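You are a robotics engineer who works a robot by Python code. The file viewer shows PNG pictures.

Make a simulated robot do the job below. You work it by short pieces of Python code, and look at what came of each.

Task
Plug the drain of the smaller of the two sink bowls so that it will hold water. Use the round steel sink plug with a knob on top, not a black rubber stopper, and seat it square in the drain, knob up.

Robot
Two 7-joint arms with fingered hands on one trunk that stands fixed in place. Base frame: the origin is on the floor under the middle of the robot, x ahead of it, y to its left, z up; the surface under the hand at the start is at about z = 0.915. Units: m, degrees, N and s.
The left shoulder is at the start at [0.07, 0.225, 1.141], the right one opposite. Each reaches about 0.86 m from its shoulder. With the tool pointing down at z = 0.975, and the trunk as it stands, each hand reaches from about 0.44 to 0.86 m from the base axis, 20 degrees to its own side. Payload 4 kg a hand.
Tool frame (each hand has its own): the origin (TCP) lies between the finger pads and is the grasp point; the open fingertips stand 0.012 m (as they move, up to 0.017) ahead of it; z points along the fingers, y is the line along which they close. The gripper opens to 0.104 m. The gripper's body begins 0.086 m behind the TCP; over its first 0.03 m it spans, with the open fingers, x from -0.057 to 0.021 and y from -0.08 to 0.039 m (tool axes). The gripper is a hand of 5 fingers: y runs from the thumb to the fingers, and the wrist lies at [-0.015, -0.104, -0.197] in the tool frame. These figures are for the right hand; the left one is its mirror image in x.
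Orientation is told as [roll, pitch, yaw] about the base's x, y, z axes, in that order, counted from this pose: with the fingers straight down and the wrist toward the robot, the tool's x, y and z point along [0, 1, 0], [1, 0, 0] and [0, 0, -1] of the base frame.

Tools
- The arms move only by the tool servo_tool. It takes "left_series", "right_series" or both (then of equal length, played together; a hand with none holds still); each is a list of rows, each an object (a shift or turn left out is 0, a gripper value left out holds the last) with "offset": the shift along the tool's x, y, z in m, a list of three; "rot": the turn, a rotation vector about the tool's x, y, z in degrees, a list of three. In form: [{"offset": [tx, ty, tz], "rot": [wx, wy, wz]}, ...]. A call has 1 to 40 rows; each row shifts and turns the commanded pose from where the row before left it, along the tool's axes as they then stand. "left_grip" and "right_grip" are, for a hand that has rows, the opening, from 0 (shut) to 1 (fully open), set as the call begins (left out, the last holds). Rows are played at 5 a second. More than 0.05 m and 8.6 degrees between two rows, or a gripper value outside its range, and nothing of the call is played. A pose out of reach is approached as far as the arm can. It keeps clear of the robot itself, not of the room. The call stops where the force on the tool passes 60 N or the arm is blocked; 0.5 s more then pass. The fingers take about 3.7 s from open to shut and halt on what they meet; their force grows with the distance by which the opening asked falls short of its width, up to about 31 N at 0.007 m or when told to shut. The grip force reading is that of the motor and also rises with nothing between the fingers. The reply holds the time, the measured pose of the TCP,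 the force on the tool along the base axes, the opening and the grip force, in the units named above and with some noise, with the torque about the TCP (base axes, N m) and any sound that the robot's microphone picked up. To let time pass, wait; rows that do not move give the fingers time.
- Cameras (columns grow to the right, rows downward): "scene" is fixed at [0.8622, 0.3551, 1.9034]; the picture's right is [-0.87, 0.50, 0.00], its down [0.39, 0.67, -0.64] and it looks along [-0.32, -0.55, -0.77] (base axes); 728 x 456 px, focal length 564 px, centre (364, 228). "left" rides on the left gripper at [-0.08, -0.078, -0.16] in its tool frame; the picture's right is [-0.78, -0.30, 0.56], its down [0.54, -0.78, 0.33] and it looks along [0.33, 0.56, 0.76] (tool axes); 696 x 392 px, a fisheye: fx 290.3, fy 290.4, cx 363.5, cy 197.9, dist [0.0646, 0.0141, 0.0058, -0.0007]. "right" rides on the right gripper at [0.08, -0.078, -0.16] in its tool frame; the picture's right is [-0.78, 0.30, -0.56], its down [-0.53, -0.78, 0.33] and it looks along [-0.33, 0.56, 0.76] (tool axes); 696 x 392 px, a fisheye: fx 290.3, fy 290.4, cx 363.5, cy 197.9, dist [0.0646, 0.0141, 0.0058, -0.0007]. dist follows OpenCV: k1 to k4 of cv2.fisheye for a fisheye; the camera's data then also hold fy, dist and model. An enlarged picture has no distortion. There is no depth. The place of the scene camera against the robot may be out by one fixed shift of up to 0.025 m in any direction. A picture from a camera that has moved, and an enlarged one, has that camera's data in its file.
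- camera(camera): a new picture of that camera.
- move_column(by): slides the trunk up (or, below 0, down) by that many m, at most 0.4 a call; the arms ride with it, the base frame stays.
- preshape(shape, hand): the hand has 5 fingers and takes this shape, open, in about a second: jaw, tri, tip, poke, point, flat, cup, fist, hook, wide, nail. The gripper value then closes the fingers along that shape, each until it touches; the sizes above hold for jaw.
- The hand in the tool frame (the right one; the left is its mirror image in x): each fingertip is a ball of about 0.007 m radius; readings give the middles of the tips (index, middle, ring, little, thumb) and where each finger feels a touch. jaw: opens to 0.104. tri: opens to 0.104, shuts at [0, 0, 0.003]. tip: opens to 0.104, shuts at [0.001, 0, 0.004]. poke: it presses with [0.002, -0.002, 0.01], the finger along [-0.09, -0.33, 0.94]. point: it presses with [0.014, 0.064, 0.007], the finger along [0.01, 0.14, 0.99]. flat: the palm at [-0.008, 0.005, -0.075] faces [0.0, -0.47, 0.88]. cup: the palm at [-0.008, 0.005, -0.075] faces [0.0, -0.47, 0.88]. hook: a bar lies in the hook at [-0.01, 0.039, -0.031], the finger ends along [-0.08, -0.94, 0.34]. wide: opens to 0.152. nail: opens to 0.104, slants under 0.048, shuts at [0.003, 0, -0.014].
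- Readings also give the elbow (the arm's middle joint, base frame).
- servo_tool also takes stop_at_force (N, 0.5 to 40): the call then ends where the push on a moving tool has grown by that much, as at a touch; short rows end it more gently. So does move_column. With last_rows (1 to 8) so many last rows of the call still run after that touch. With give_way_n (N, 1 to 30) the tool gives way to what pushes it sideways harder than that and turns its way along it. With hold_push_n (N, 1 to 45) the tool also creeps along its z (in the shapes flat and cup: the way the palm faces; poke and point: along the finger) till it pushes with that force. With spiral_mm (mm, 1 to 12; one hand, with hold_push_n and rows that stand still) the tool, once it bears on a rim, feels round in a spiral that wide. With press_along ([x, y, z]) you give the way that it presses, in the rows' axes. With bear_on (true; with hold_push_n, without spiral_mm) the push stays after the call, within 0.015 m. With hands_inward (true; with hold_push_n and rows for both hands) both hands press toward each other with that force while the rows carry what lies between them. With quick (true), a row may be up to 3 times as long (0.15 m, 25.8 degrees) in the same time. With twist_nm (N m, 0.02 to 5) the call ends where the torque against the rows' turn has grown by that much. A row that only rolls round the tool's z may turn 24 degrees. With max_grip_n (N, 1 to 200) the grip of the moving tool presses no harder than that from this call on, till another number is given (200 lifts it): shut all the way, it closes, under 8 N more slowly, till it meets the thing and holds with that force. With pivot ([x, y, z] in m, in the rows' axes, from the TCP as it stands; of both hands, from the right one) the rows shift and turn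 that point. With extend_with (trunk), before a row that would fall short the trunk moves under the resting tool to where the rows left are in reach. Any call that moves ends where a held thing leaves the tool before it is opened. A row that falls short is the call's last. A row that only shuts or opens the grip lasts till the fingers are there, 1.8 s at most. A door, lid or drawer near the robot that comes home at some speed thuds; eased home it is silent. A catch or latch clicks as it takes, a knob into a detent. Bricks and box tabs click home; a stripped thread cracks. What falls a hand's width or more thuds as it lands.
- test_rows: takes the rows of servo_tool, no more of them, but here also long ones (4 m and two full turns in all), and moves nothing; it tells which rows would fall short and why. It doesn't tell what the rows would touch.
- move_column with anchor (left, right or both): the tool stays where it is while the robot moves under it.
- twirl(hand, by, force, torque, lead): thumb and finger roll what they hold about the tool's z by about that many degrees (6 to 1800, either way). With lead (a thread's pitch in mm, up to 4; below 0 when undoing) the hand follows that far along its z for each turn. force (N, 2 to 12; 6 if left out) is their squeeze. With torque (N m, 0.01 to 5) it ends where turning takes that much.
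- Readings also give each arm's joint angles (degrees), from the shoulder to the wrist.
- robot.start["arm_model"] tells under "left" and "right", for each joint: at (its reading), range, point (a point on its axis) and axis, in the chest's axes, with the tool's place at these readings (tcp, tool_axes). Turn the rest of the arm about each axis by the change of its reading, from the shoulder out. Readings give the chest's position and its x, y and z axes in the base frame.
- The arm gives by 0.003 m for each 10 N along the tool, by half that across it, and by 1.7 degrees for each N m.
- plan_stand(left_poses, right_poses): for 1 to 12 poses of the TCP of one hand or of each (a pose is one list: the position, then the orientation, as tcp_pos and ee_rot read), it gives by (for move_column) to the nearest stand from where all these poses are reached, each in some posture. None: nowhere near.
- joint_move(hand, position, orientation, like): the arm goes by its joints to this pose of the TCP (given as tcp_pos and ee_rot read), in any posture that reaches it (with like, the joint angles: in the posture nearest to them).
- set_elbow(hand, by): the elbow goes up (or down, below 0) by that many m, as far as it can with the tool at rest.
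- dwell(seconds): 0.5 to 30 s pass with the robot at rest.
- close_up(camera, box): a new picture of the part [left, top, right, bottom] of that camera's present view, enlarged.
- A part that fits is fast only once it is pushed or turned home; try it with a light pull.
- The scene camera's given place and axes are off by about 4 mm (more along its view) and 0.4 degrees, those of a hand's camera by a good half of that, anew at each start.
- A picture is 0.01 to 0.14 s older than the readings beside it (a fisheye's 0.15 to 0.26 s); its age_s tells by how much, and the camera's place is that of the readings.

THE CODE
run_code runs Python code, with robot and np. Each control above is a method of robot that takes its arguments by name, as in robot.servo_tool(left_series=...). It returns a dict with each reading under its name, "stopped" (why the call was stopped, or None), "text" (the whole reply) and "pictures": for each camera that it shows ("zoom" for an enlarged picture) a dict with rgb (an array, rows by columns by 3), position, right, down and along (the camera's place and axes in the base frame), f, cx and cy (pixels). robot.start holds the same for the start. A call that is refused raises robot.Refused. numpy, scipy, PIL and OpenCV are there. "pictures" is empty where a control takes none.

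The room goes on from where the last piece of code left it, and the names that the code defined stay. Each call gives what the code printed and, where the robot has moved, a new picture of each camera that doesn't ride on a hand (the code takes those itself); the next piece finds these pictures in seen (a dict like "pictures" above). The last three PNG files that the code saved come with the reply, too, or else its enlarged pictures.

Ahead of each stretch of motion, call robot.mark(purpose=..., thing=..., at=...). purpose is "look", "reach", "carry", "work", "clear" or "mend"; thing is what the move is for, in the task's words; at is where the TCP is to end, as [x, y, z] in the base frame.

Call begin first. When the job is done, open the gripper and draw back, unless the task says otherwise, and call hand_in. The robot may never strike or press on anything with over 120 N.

Request:
begin()

```text
The code runs in /workdir/runs/start0.
time_s: 0.0
left_tcp_pos: [0.5786, -0.0935, 1.2209]
left_ee_rot: [-0.1, -0.1, 0.1]
left_wrist_force: [-0.7, 0.8, -1.1]
left_wrist_torque: [0.02, 0.0, -0.03]
left_opening: 0.1038
left_finger_force: 0.1
left_shape: jaw
left_fingertips: [[-0.0062, 0.0575, 0.0037], [0.0106, 0.0594, 0.0033], [0.028, 0.06, 0.0005], [0.0431, 0.0575, -0.0193], [-0.0003, -0.0589, 0.0019]]
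left_joint angles: [107.6, -8.1, -58.6, 59.0, 54.5, -106.6, 56.3]
left_elbow: [0.3754, 0.1619, 1.2502]
right_tcp_pos: [0.3624, -0.4442, 1.2094]
right_ee_rot: [0.0, 0.0, 0.0]
right_wrist_force: [0.4, 0.2, -0.4]
right_wrist_torque: [-0.05, 0.04, -0.01]
right_opening: 0.1035
right_finger_force: 0.0
right_shape: jaw
right_fingertips: [[0.006, 0.0587, 0.0034], [-0.0115, 0.0591, 0.0049], [-0.028, 0.0586, 0.0007], [-0.043, 0.0572, -0.0191], [-0.0003, -0.0594, 0.0021]]
right_joint angles: [40.1, 120.6, -8.5, 109.8, 117.8, -76.0, 13.2]
right_elbow: [-0.0221, -0.5117, 1.2821]
trunk travel left (down, up): [-0.636, 0.304]
chest position: [-0.0005, 0.0001, 1.1423]
chest axes: [[1.0, 0.0, -0.0002], [0.0, 1.0, 0.0002], [0.0002, -0.0002, 1.0]]
at 0 s; pictures: scene
```

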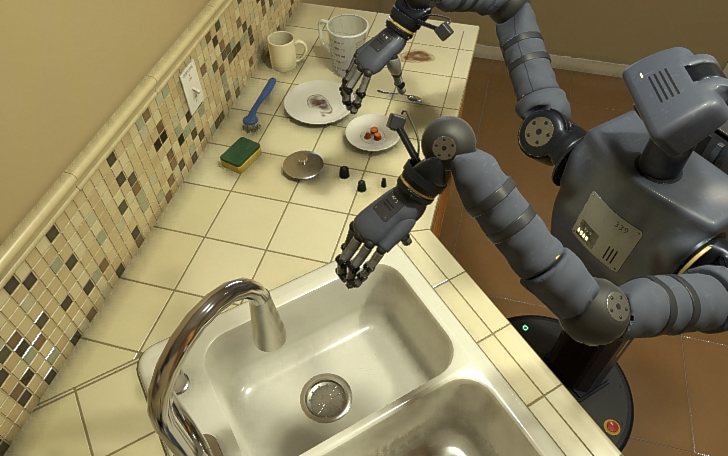

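```python
from PIL import Image
import json
s=robot.start
print({k:(v if k not in('pictures','text') else '') for k,v in s.items()})
p=s['pictures']['scene']
print({k:v for k,v in p.items() if k!='rgb'})
def save(p,n,sc=1):
    im=Image.fromarray(p['rgb'])
    if sc!=1: im=im.resize((int(im.width*sc),int(im.height*sc)),Image.LANCZOS)
    im.save(n)
L=robot.camera(camera='left')['pictures']['left']; save(L,'l.png',2)
R=robot.camera(camera='right')['pictures']['right']; save(R,'r.png',2)
z=robot.close_up(camera='scene',box=[260,130,400,210])['pictures']['zoom']; save(z,'z.png')
print({k:v for k,v in z.items() if k!='rgb'}, z['rgb'].shape)
print({k:v for k,v in L.items() if k!='rgb'})
print({k:v for k,v in R.items() if k!='rgb'})
```

```text
{'stopped': None, 'text': '', 'time_s': 0.0, 'left_tcp_pos': [0.5786, -0.0935, 1.2209], 'left_ee_rot': [-0.1, -0.1, 0.1], 'left_wrist_force': [-0.7, 0.8, -1.1], 'left_wrist_torque': [0.02, 0.0, -0.03], 'left_opening': 0.1038, 'left_finger_force': 0.1, 'left_shape': 'jaw', 'left_fingertips': [[-0.0062, 0.0575, 0.0037], [0.0106, 0.0594, 0.0033], [0.028, 0.06, 0.0005], [0.0431, 0.0575, -0.0193], [-0.0003, -0.0589, 0.0019]], 'left_joint angles': [107.6, -8.1, -58.6, 59.0, 54.5, -106.6, 56.3], 'left_elbow': [0.3754, 0.1619, 1.2502], 'right_tcp_pos': [0.3624, -0.4442, 1.2094], 'right_ee_rot': [0.0, 0.0, 0.0], 'right_wrist_force': [0.4, 0.2, -0.4], 'right_wrist_torque': [-0.05, 0.04, -0.01], 'right_opening': 0.1035, 'right_finger_force': 0.0, 'right_shape': 'jaw', 'right_fingertips': [[0.006, 0.0587, 0.0034], [-0.0115, 0.0591, 0.0049], [-0.028, 0.0586, 0.0007], [-0.043, 0.0572, -0.0191], [-0.0003, -0.0594, 0.0021]], 'right_joint angles': [40.1, 120.6, -8.5, 109.8, 117.8, -76.0, 13.2], 'right_elbow': [-0.0221, -0.5117, 1.2821], 'trunk travel left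 (down, up)': [-0.636, 0.304], 'chest position': [-0.0005, 0.0001, 1.1423], 'chest axes': [[1.0, 0.0, -0.0002], [0.0, 1.0, 0.0002], [0.0002, -0.0002, 1.0]], 'pictures': '', 'arm_model': {'left': {'at': [107.56, -8.05, -58.6, 59.0, 54.53, -106.61, 56.27], 'range': [[-66.0, 170.0], [-23.0, 147.0], [-147.0, 147.0], [2.0, 144.0], [-164.0, 164.0], [-115.0, 115.0], [-172.0, 172.0]], 'point': [[0.0698, 0.1553, 0.0], [0.0698, 0.2253, 0.0], [0.1633, 0.2114, 0.0296], [0.3759, 0.1621, 0.1079], [0.42, 0.0894, 0.1627], [0.4735, -0.0785, 0.2784], [0.5066, -0.0784, 0.2345]], 'axis': [[0.0, -1.0, 0.0002], [-0.3019, 0.0002, 0.9534], [-0.9439, 0.14, -0.2989], [0.1881, -0.516, -0.8357], [-0.2537, 0.7965, -0.5489], [-0.6635, -0.5562, -0.5004], [-0.6019, -0.0004, 0.7986]], 'slides': [False, False, False, False, False, False, False], 'tcp': [0.578, -0.0934, 0.0812], 'tool_axes': [[-0.0011, 1.0, -0.0004], [1.0, 0.0011, 0.0001], [0.0001, -0.0004, -1.0]]}, 'right': {'at': [40.06, 120.57, -8.52, 109.83, 117.8, -75.96, 13.18], 'range': [[-66.0, 170.0], [-23.0, 147.0], [-147.0, 147.0], [2.0, 144.0], [-164.0, 164.0], [-115.0, 115.0], [-172.0, 172.0]], 'point': [[0.0698, -0.1547, 0.0001], [0.0698, -0.2247, 0.0001], [0.0374, -0.31, 0.0387], [-0.0214, -0.5103, 0.1394], [0.0674, -0.5051, 0.1876], [0.2572, -0.4585, 0.2666], [0.2903, -0.4585, 0.2227]], 'axis': [[0.0, -1.0, 0.0002], [-0.7653, -0.0001, -0.6437], [-0.3274, -0.8609, 0.3895], [-0.4347, 0.5032, 0.7469], [0.9003, 0.2213, 0.3749], [0.1821, -0.9736, 0.1374], [0.6019, -0.0002, -0.7985]], 'slides': [False, False, False, False, False, False, False], 'tcp': [0.3617, -0.4435, 0.0694], 'tool_axes': [[0.0, 1.0, -0.0002], [1.0, 0.0, 0.0002], [0.0002, -0.0002, -1.0]]}}}
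{'position': array([0.8622, 0.3551, 1.9034]), 'right': array([-0.8658,  0.5004,  0.    ]), 'down': array([ 0.3851,  0.6663, -0.6385]), 'along': array([-0.3195, -0.5528, -0.7696]), 'f': 564.3, 'cx': 364.0, 'cy': 228.0, 'age_s': 0.041}
{'position': array([0.8622, 0.3551, 1.9034]), 'right': array([-0.8658,  0.5004,  0.    ]), 'down': array([ 0.3851,  0.6663, -0.6385]), 'along': array([-0.3195, -0.5528, -0.7696]), 'f': 2934.3, 'cx': 540.8, 'cy': 529.6, 'age_s': 0.041} (456, 728, 3)
{'position': array([ 0.4997, -0.1749,  1.3825]), 'right': array([-0.2974, -0.7761, -0.5561]), 'down': array([-0.777 ,  0.5351, -0.3314]), 'along': array([ 0.5548,  0.3335, -0.7622]), 'f': 290.3, 'cx': 363.5, 'cy': 197.9, 'fy': 290.4, 'dist': array([ 0.0646,  0.0141,  0.0058, -0.0007]), 'model': 'fisheye', 'age_s': 0.201}
{'position': array([ 0.2855, -0.3633,  1.3697]), 'right': array([ 0.2959, -0.7764,  0.5565]), 'down': array([-0.7771, -0.5344, -0.3324]), 'along': array([ 0.5555, -0.3341, -0.7614]), 'f': 290.3, 'cx': 363.5, 'cy': 197.9, 'fy': 290.4, 'dist': array([ 0.0646,  0.0141,  0.0058, -0.0007]), 'model': 'fisheye', 'age_s': 0.191}
at 0 s; pictures: l.png, r.png, z.png
```

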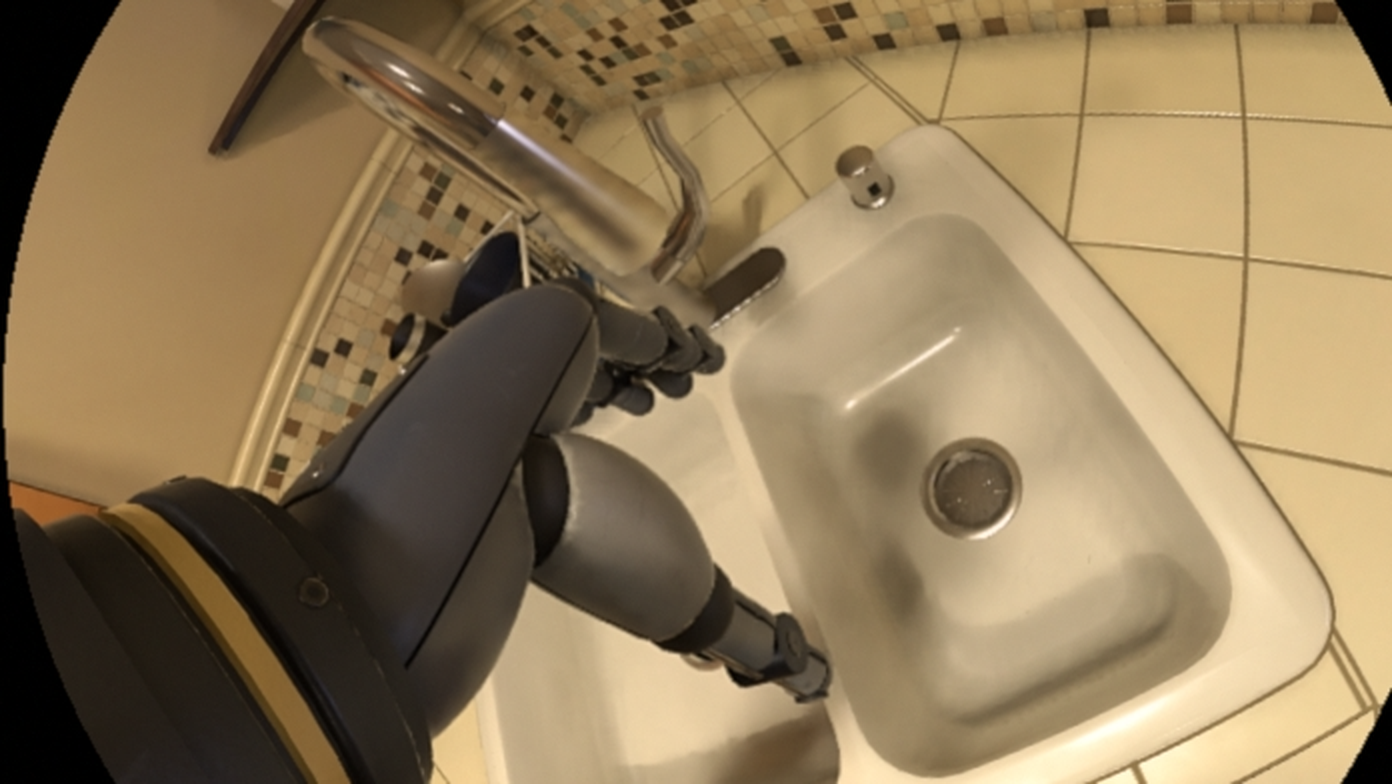

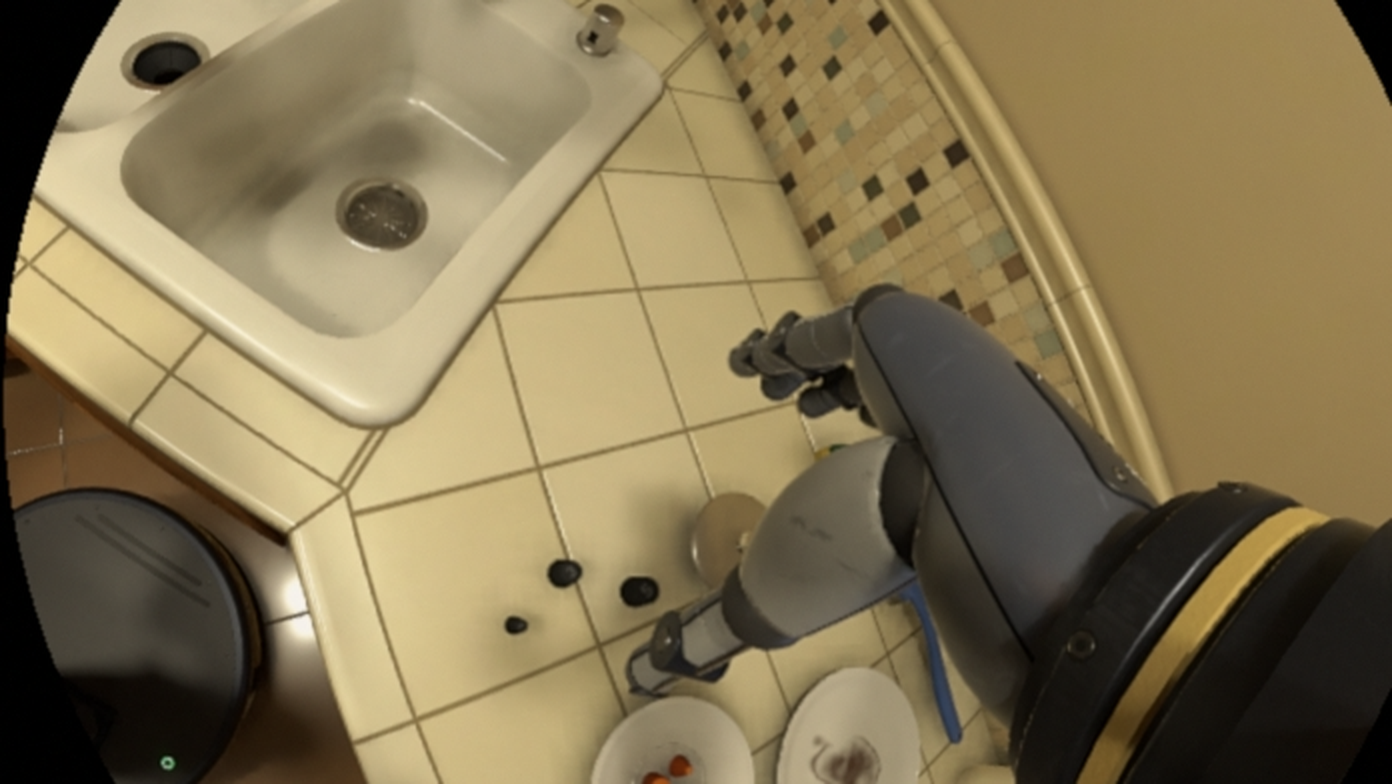

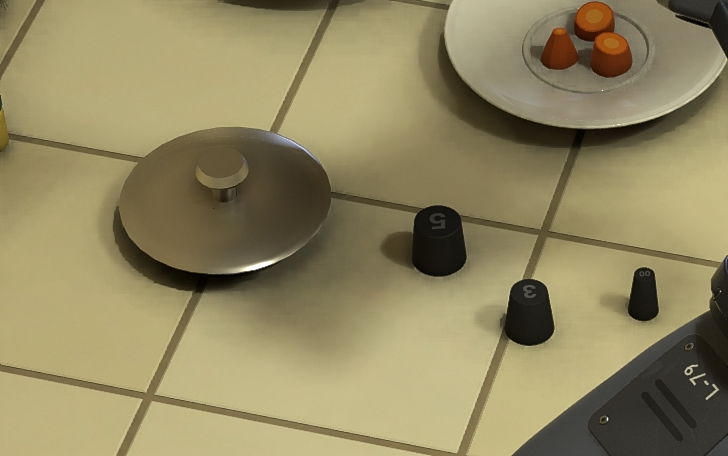

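```python
zs=robot.close_up(camera='scene',box=[270,360,390,436])['pictures']['zoom']; save(zs,'z1.png',2)
zl=robot.close_up(camera='left',box=[430,210,546,276])['pictures']['zoom']; save(zl,'z2.png',2)
zr=robot.close_up(camera='right',box=[135,75,250,140])['pictures']['zoom']; save(zr,'z3.png',2)
for z in (zs,zl,zr): print({k:v for k,v in z.items() if k!='rgb'}, z['rgb'].shape)
```

```text
{'position': array([0.8622, 0.3551, 1.9034]), 'right': array([-0.8658,  0.5004,  0.    ]), 'down': array([ 0.3851,  0.6663, -0.6385]), 'along': array([-0.3195, -0.5528, -0.7696]), 'f': 3385.7, 'cx': 568.0, 'cy': -792.0, 'age_s': 0.041} (456, 728, 3)
{'position': array([ 0.4997, -0.1749,  1.3825]), 'right': array([-0.2974, -0.7761, -0.5561]), 'down': array([-0.777 ,  0.5351, -0.3314]), 'along': array([ 0.5548,  0.3335, -0.7622]), 'f': 1434.5, 'cx': -333.4, 'cy': 97.3, 'age_s': 0.201} (696, 696, 3)
{'position': array([ 0.2855, -0.3633,  1.3697]), 'right': array([ 0.2959, -0.7764,  0.5565]), 'down': array([-0.7771, -0.5344, -0.3324]), 'along': array([ 0.5555, -0.3341, -0.7614]), 'f': 1192.8, 'cx': 1187.8, 'cy': 792.3, 'age_s': 0.191} (696, 696, 3)
at 0 s; pictures: z1.png, z2.png, z3.png
```

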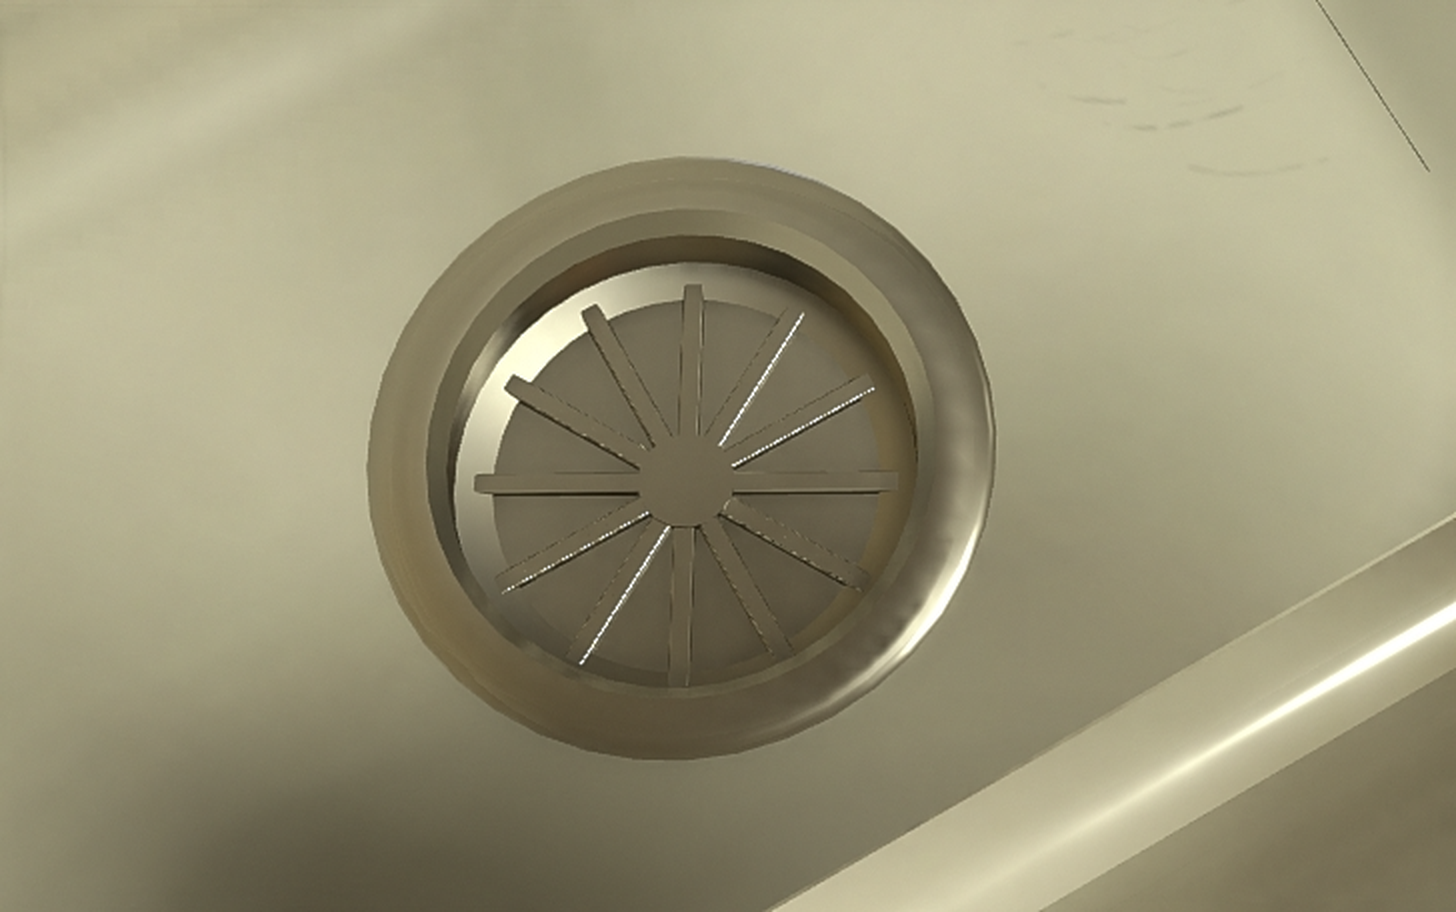

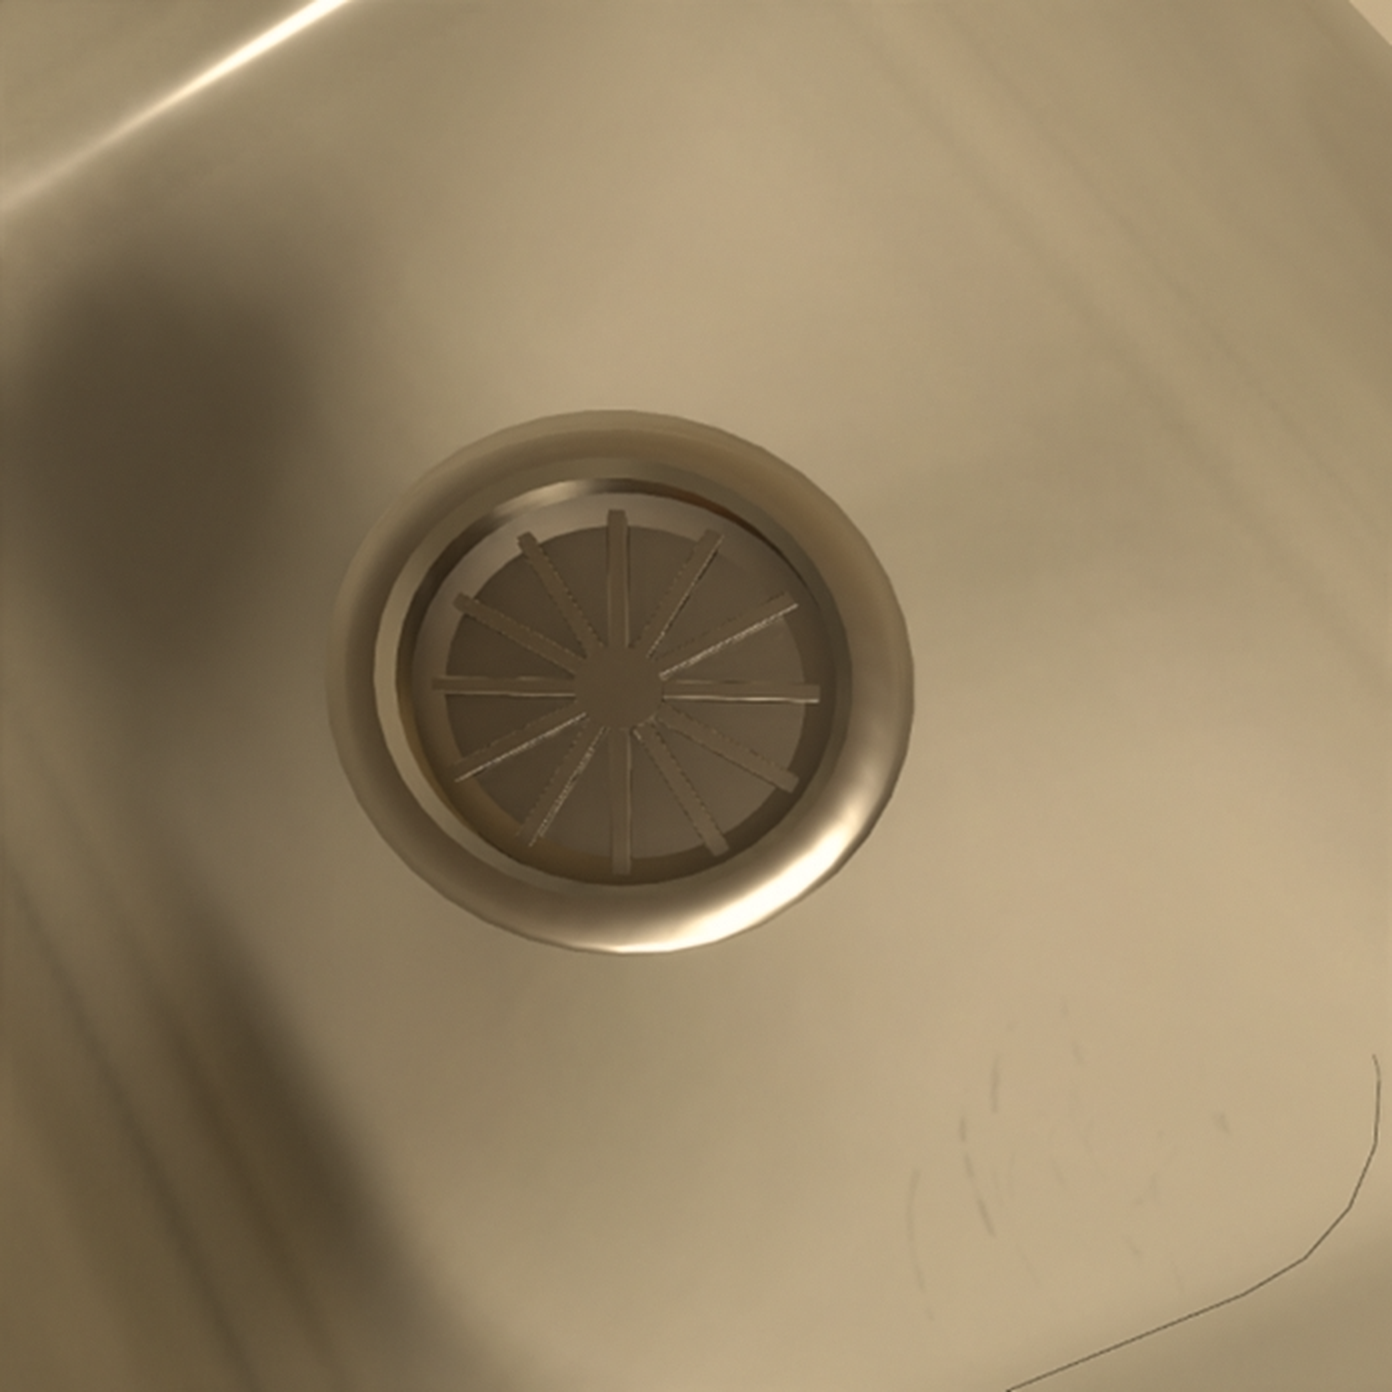

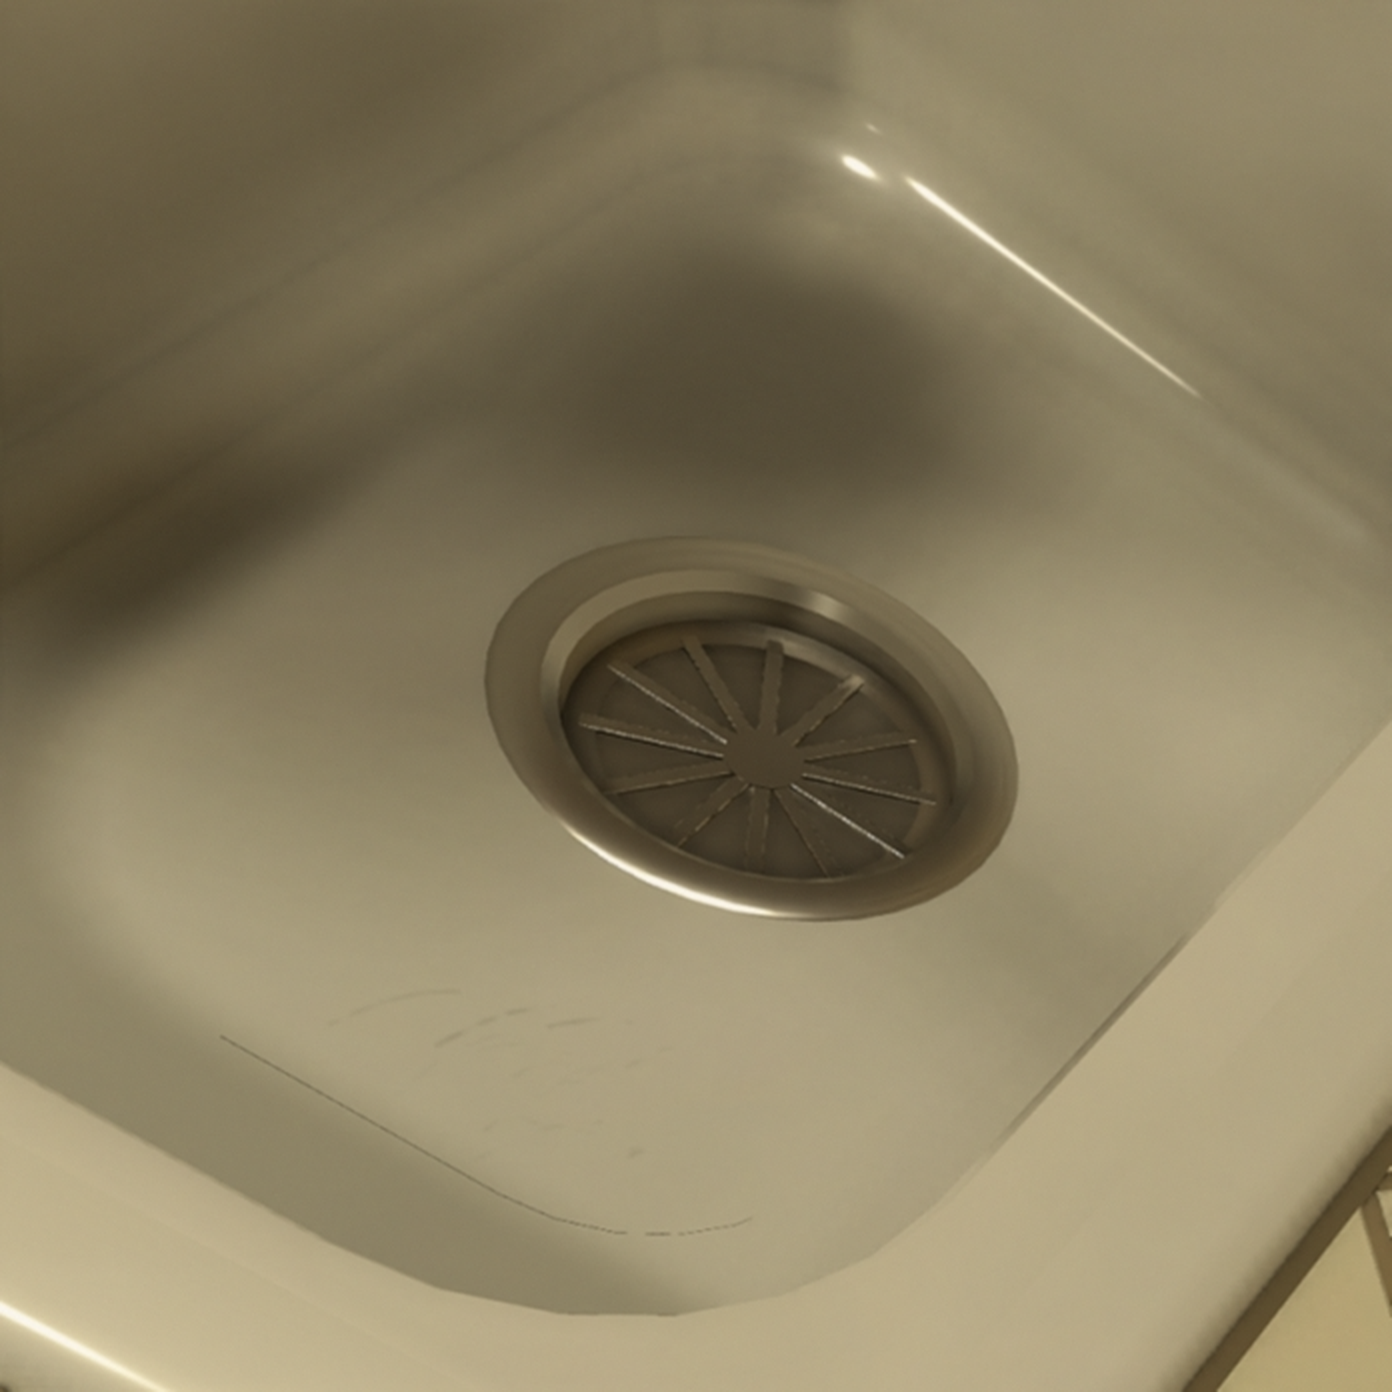

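```python
import cv2
from scipy.spatial.transform import Rotation as Rot
from scipy.optimize import least_squares
def ray(p,u,v):
    if p.get('model')=='fisheye':
        K=np.array([[p['f'],0,p['cx']],[0,p['fy'],p['cy']],[0,0,1]])
        x,y=cv2.fisheye.undistortPoints(np.array([[[u,v]]],float),K,np.array(p['dist']))[0,0]
    else:
        x=(u-p['cx'])/p['f']; y=(v-p['cy'])/p['f']
    d=x*np.array(p['right'])+y*np.array(p['down'])+np.array(p['along'])
    return np.array(p['position']),d/np.linalg.norm(d)
def proj(p,P):
    P=np.atleast_2d(P)-np.array(p['position'])
    c=np.stack([P@p['right'],P@p['down'],P@p['along']],-1)
    if p.get('model')=='fisheye':
        r=np.hypot(c[:,0],c[:,1]); th=np.arctan2(r,c[:,2]); k=p['dist']
        td=th*(1+k[0]*th**2+k[1]*th**4+k[2]*th**6+k[3]*th**8)
        return np.stack([p['cx']+p['f']*td*c[:,0]/np.maximum(r,1e-9),p['cy']+p['fy']*td*c[:,1]/np.maximum(r,1e-9)],-1)
    return np.stack([p['cx']+p['f']*c[:,0]/c[:,2],p['cy']+p['f']*c[:,1]/c[:,2]],-1)
def onz(p,u,v,z):
    o,d=ray(p,u,v); return o+d*(z-o[2])/d[2]
def tri(rs):
    A=np.zeros((3,3));b=np.zeros(3)
    for o,d in rs:
        M=np.eye(3)-np.outer(d,d);A+=M;b+=M@o
    X=np.linalg.solve(A,b)
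    return X,[np.round((np.eye(3)-np.outer(d,d))@(X-o),4) for o,d in rs]
rs=[ray(zs,686/2,481/2),ray(zl,618/2,689/2),ray(zr,764/2,760/2)]
print(tri(rs)); print(tri(rs[1:]))
S0=s['pictures']['scene']
def top(p,z,x0=0.1,x1=1.3,y0=-0.7,y1=0.7,res=0.0015):
    xs=np.arange(x1,x0,-res); ys=np.arange(y1,y0,-res)
    X,Y=np.meshgrid(xs,ys,indexing='ij')
    uv=proj(p,np.stack([X.ravel(),Y.ravel(),np.full(X.size,z)],-1)).astype(np.float32).reshape(X.shape+(2,))
    im=cv2.remap(p['rgb'],uv[...,0],uv[...,1],cv2.INTER_CUBIC)
    for x in np.arange(np.ceil(x0*10)/10,x1,0.1):
        r=int((x1-x)/res); cv2.line(im,(0,r),(im.shape[1],r),(0,255,255),1); cv2.putText(im,'%.1f'%x,(2,r-2),0,0.4,(255,0,0),1)
    for y in np.arange(np.ceil(y0*10)/10,y1,0.1):
        c=int((y1-y)/res); cv2.line(im,(c,0),(c,im.shape[0]),(0,255,255),1); cv2.putText(im,'%.1f'%y,(c+2,12),0,0.4,(255,0,0),1)
    return im
for n,p in (('ts',S0),('tl',L),('tr',R)): Image.fromarray(top(p,0.92)).save(n+'.png')
```

```text
(array([ 0.6837631 , -0.12227515,  0.70990942]), [array([ 0.0006, -0.0031,  0.0011]), array([0.0027, 0.0033, 0.001 ]), array([-0.0033, -0.0003, -0.0021])])
(array([ 0.67626636, -0.12762503,  0.72875904]), [array([ 0.0005, -0.0006,  0.0001]), array([-0.0005,  0.0006, -0.0001])])
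at 0 s; pictures: ts.png, tl.png, tr.png
```

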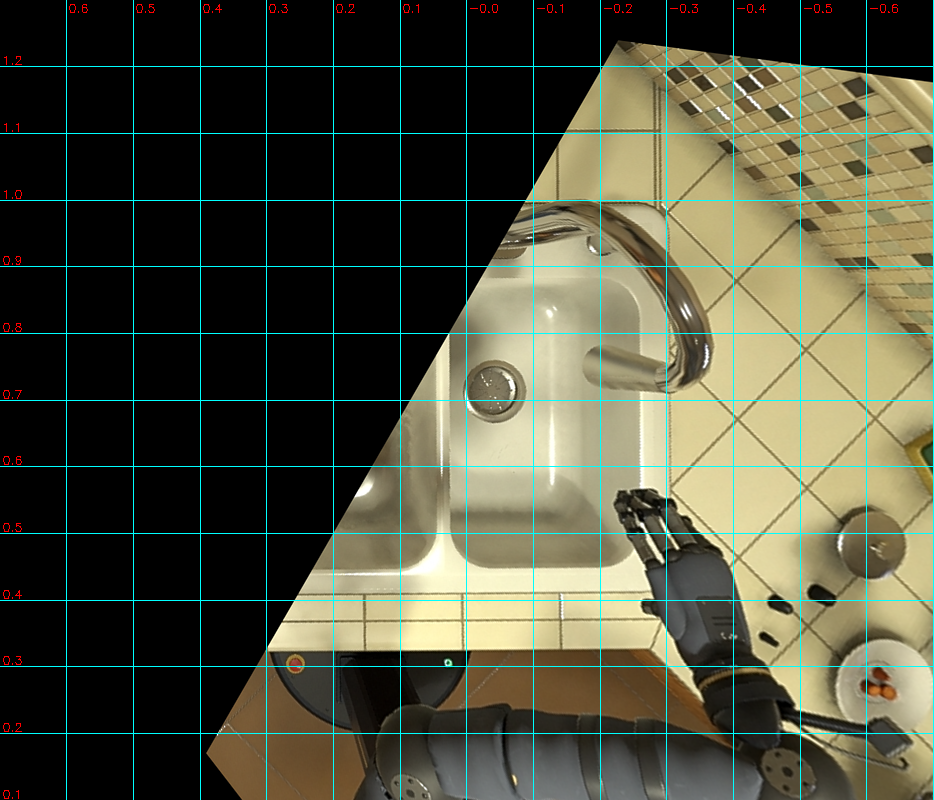

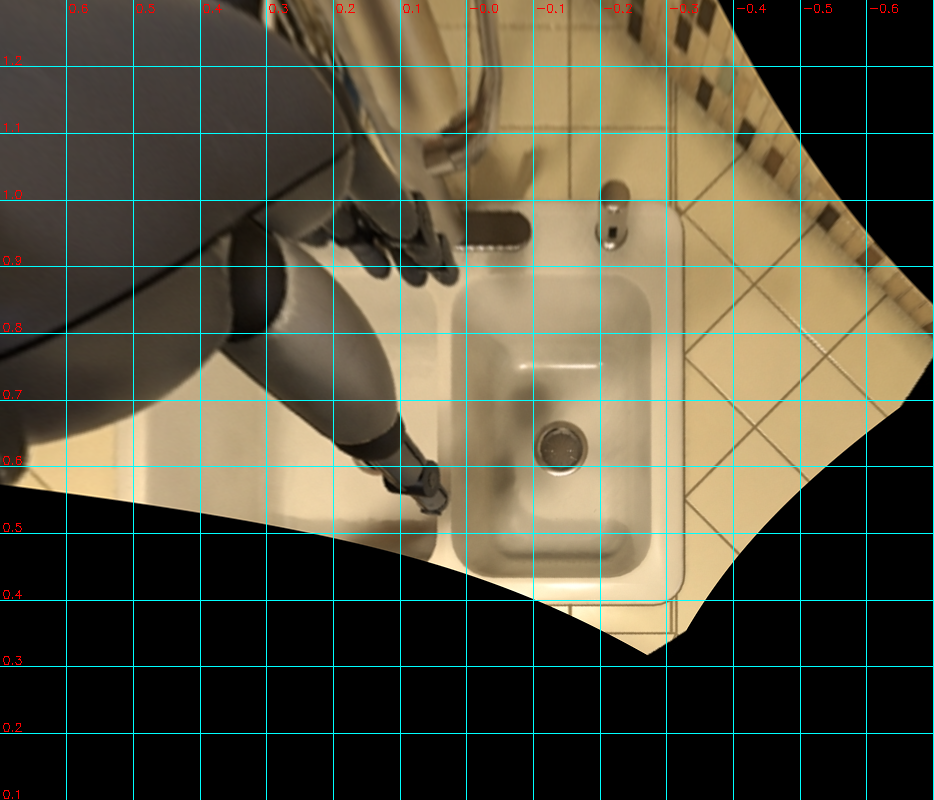

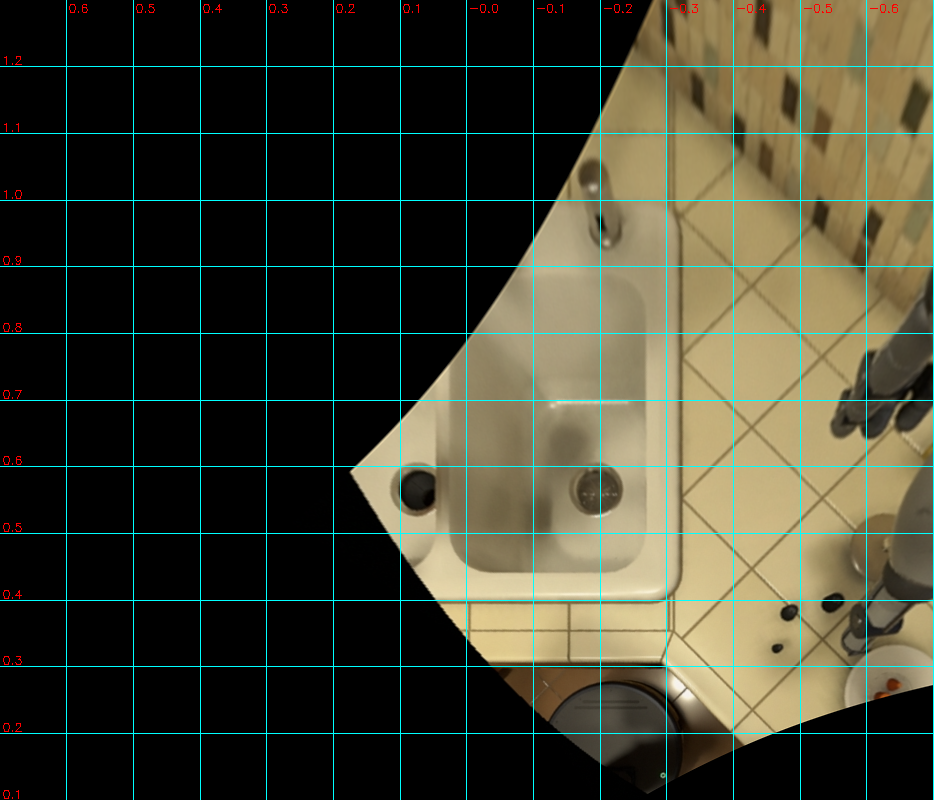

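```python
zp=robot.close_up(camera='scene',box=[268,143,340,188])['pictures']['zoom']; save(zp,'z1.png',2)
zpr=robot.close_up(camera='right',box=[310,220,410,320])['pictures']['zoom']; save(zpr,'z2.png',2)
for z in (zp,zpr): print({k:v for k,v in z.items() if k!='rgb'}, z['rgb'].shape)
save(S0,'z3.png',2)
print(tri([ray(S0,269,345),ray(L,645/2,252/2)]))
```

```text
{'position': array([0.8622, 0.3551, 1.9034]), 'right': array([-0.8658,  0.5004,  0.    ]), 'down': array([ 0.3851,  0.6663, -0.6385]), 'along': array([-0.3195, -0.5528, -0.7696]), 'f': 5705.5, 'cx': 970.7, 'cy': 859.9, 'age_s': 0.041} (456, 728, 3)
{'position': array([ 0.2855, -0.3633,  1.3697]), 'right': array([ 0.2959, -0.7764,  0.5565]), 'down': array([-0.7771, -0.5344, -0.3324]), 'along': array([ 0.5555, -0.3341, -0.7614]), 'f': 1886.0, 'cx': 372.3, 'cy': -144.2, 'age_s': 0.191} (696, 696, 3)
(array([ 0.78729739, -0.05855562,  1.16272163]), [array([ 0.0024, -0.0032,  0.0015]), array([-0.0024,  0.0032, -0.0015])])
at 0 s; pictures: z1.png, z2.png, z3.png
```

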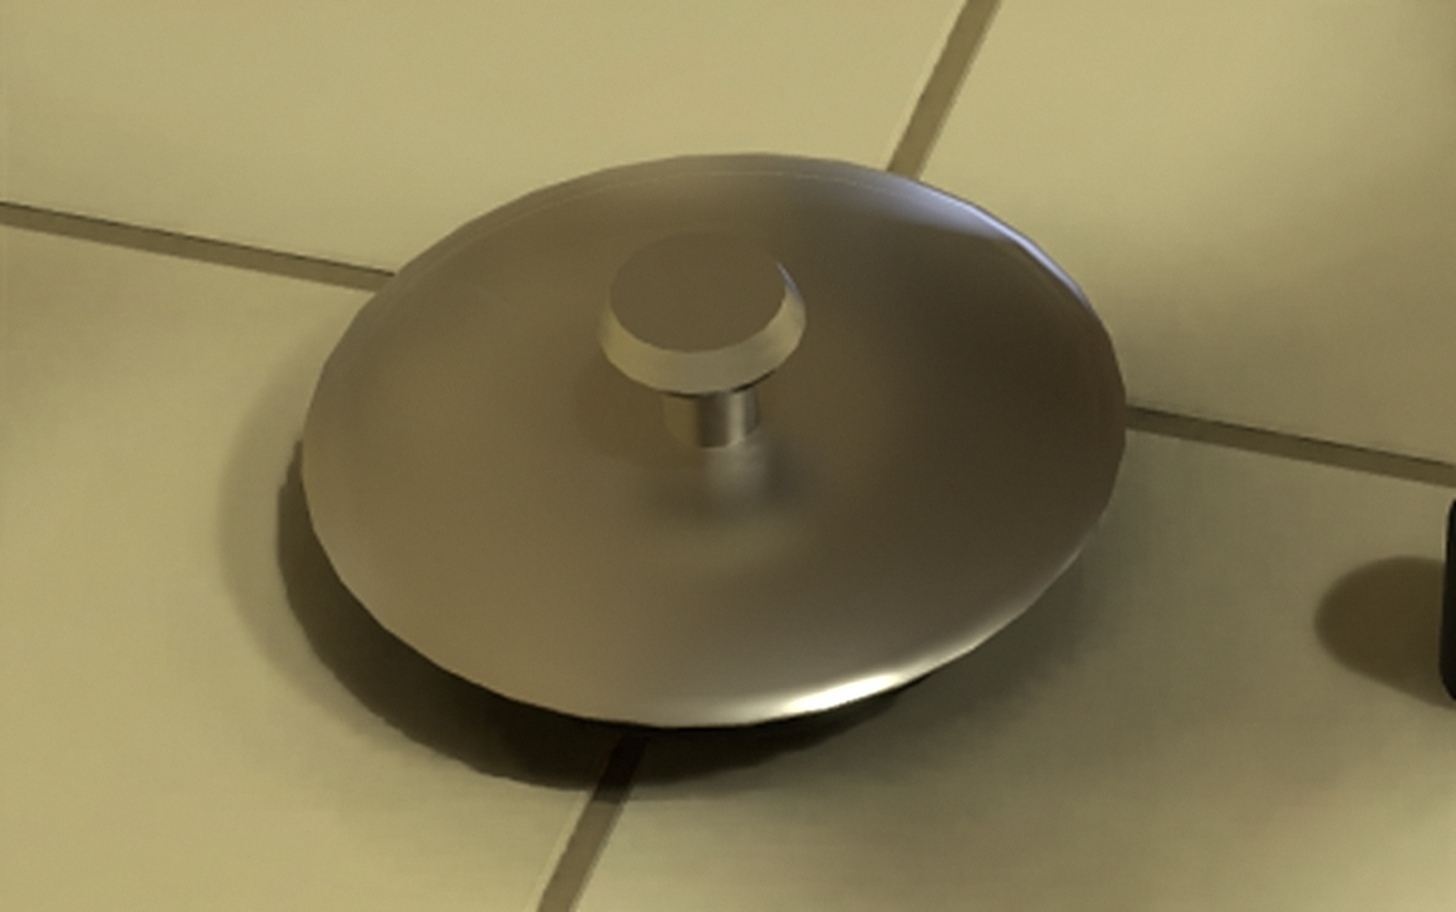

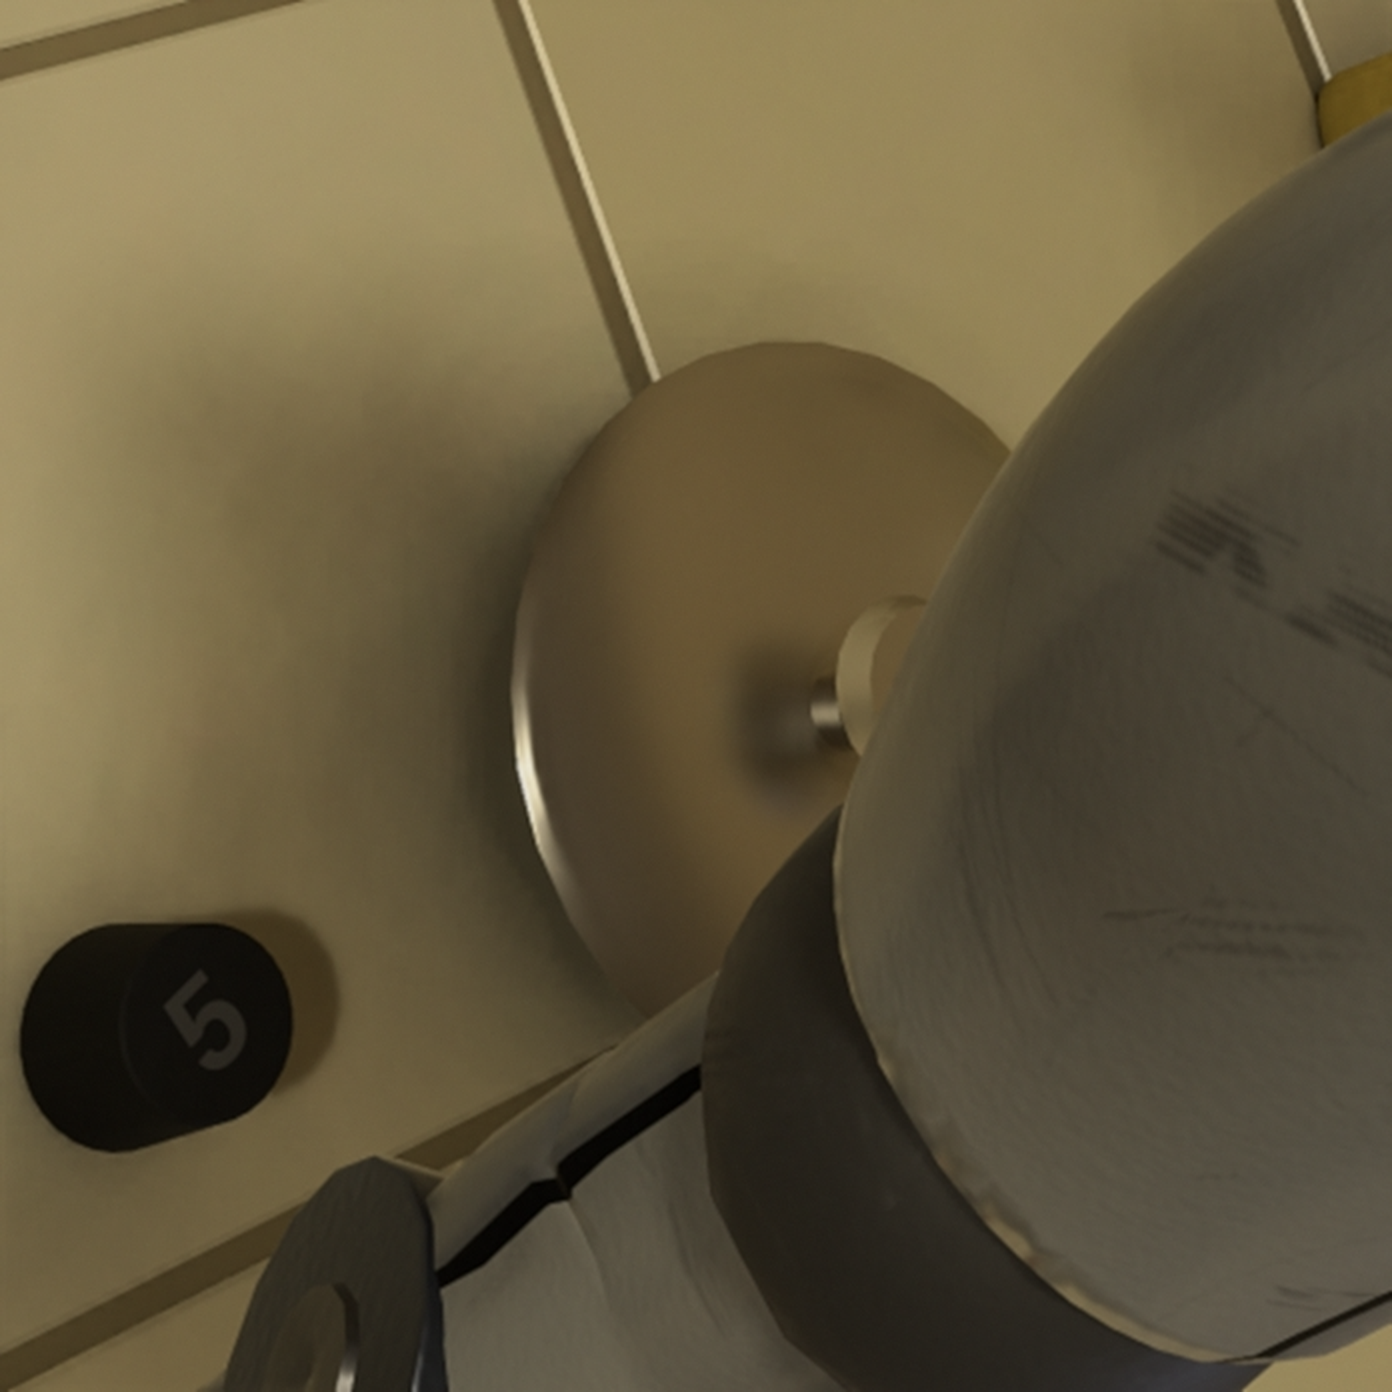

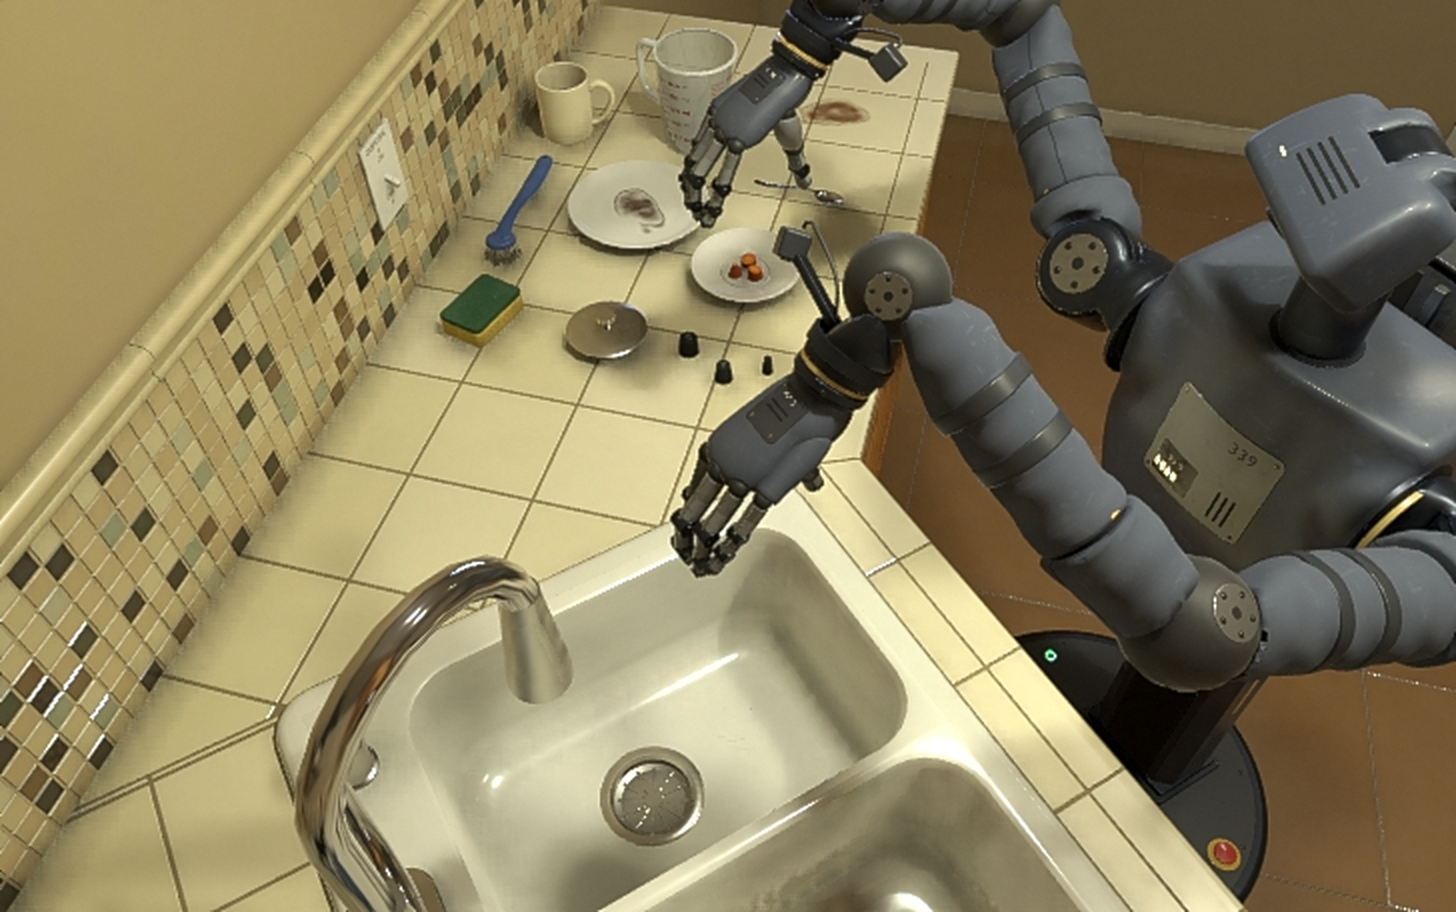

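```python
def rect(p,c,z,half=0.04,res=0.0002):
    n=int(2*half/res)
    xs=c[0]+half-res*np.arange(n); ys=c[1]+half-res*np.arange(n)
    X,Y=np.meshgrid(xs,ys,indexing='ij')
    uv=proj(p,np.stack([X.ravel(),Y.ravel(),np.full(X.size,z)],-1)).astype(np.float32).reshape(X.shape+(2,))
    return cv2.remap(p['rgb'],uv[...,0],uv[...,1],cv2.INTER_CUBIC),X,Y
def zoom_at(cam,full,P,h=40):
    u,v=proj(full,P)[0]
    H,W=full['rgb'].shape[:2]
    if not(5<u<W-5 and 5<v<H-5): return None
    box=[int(max(0,u-h)),int(max(0,v-h)),int(min(W,u+h)),int(min(H,v+h))]
    return robot.close_up(camera=cam,box=box)['pictures']['zoom']
def cross(p,c,diag,z=0.915):
    im,X,Y=rect(p,c,z,0.028)
    g=im.astype(float).mean(-1); g=cv2.GaussianBlur(g,(0,0),25)-g
    dirs=[np.array([1,1])/2**.5,np.array([1,-1])/2**.5] if diag else [np.array([1.,0]),np.array([0,1.])]
    m=np.hypot(X-c[0],Y-c[1])<0.028
    out=np.array(c[:2],float)
    for d in dirs:
        t=((X-c[0])*d[0]+(Y-c[1])*d[1])[m]
        b=np.round(t/0.0002).astype(int)+150
        pr=np.bincount(b,g[m],301)/np.maximum(np.bincount(b,None,301),1)
        pr=np.convolve(pr,np.ones(15)/15,'same'); pr[:55]=0;pr[-55:]=0
        out+=d*(np.argmax(pr)-150)*0.0002
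    r=int((c[0]+0.028-out[0])/0.0002);cc=int((c[1]+0.028-out[1])/0.0002)
    cv2.circle(im,(cc,r),4,(255,0,0),1)
    return out,im
pts=[(0.657,-0.425,1),(0.445,-0.425,1),(0.55,-0.53,1),(0.765,-0.535,1),(0.87,-0.43,1),(0.355,-0.152,0),(0.355,-0.003,0),(0.34,-0.53,1),(1.105,-0.152,0),(0.232,-0.425,1)]
obs=[];rows=[]
for cam,full,sh in (('scene',S0,(0.012,0.022)),('left',L,(0,-0.003)),('right',R,(0,0))):
    row=[]
    for i,(x,y,dg) in enumerate(pts):
        c=np.array([x+sh[0],y+sh[1],0.915])
        z=zoom_at(cam,full,c,30)
        if z is None: row.append(np.zeros((140,140,3),np.uint8)); continue
        o,im=cross(z,c,dg); obs.append((cam,i,o)); row.append(cv2.resize(im,(140,140),interpolation=cv2.INTER_AREA))
        print(cam,i,o.round(4))
    rows.append(np.hstack(row))
Image.fromarray(np.vstack(rows)).save('c.png')
```

```text
scene 0 [ 0.6704 -0.4084]
scene 1 [ 0.4621 -0.4098]
scene 2 [ 0.5669 -0.5127]
scene 3 [ 0.775  -0.5113]
scene 4 [ 0.8786 -0.4072]
scene 5 [ 0.3684 -0.1414]
scene 6 [0.3674 0.0058]
scene 7 [ 0.3584 -0.5141]
scene 9 [ 0.2461 -0.3964]
left 0 [ 0.6608 -0.4346]
left 3 [ 0.7687 -0.5422]
left 4 [ 0.8764 -0.434 ]
left 8 [ 1.1122 -0.1542]
right 0 [ 0.6639 -0.4291]
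right 1 [ 0.4497 -0.4291]
right 2 [ 0.5562 -0.5371]
right 3 [ 0.7709 -0.5364]
right 4 [ 0.8779 -0.4294]
right 5 [ 0.355  -0.1508]
right 6 [0.3554 0.0008]
right 7 [ 0.3416 -0.5369]
right 9 [ 0.2347 -0.4299]
at 0 s; pictures: c.png
```

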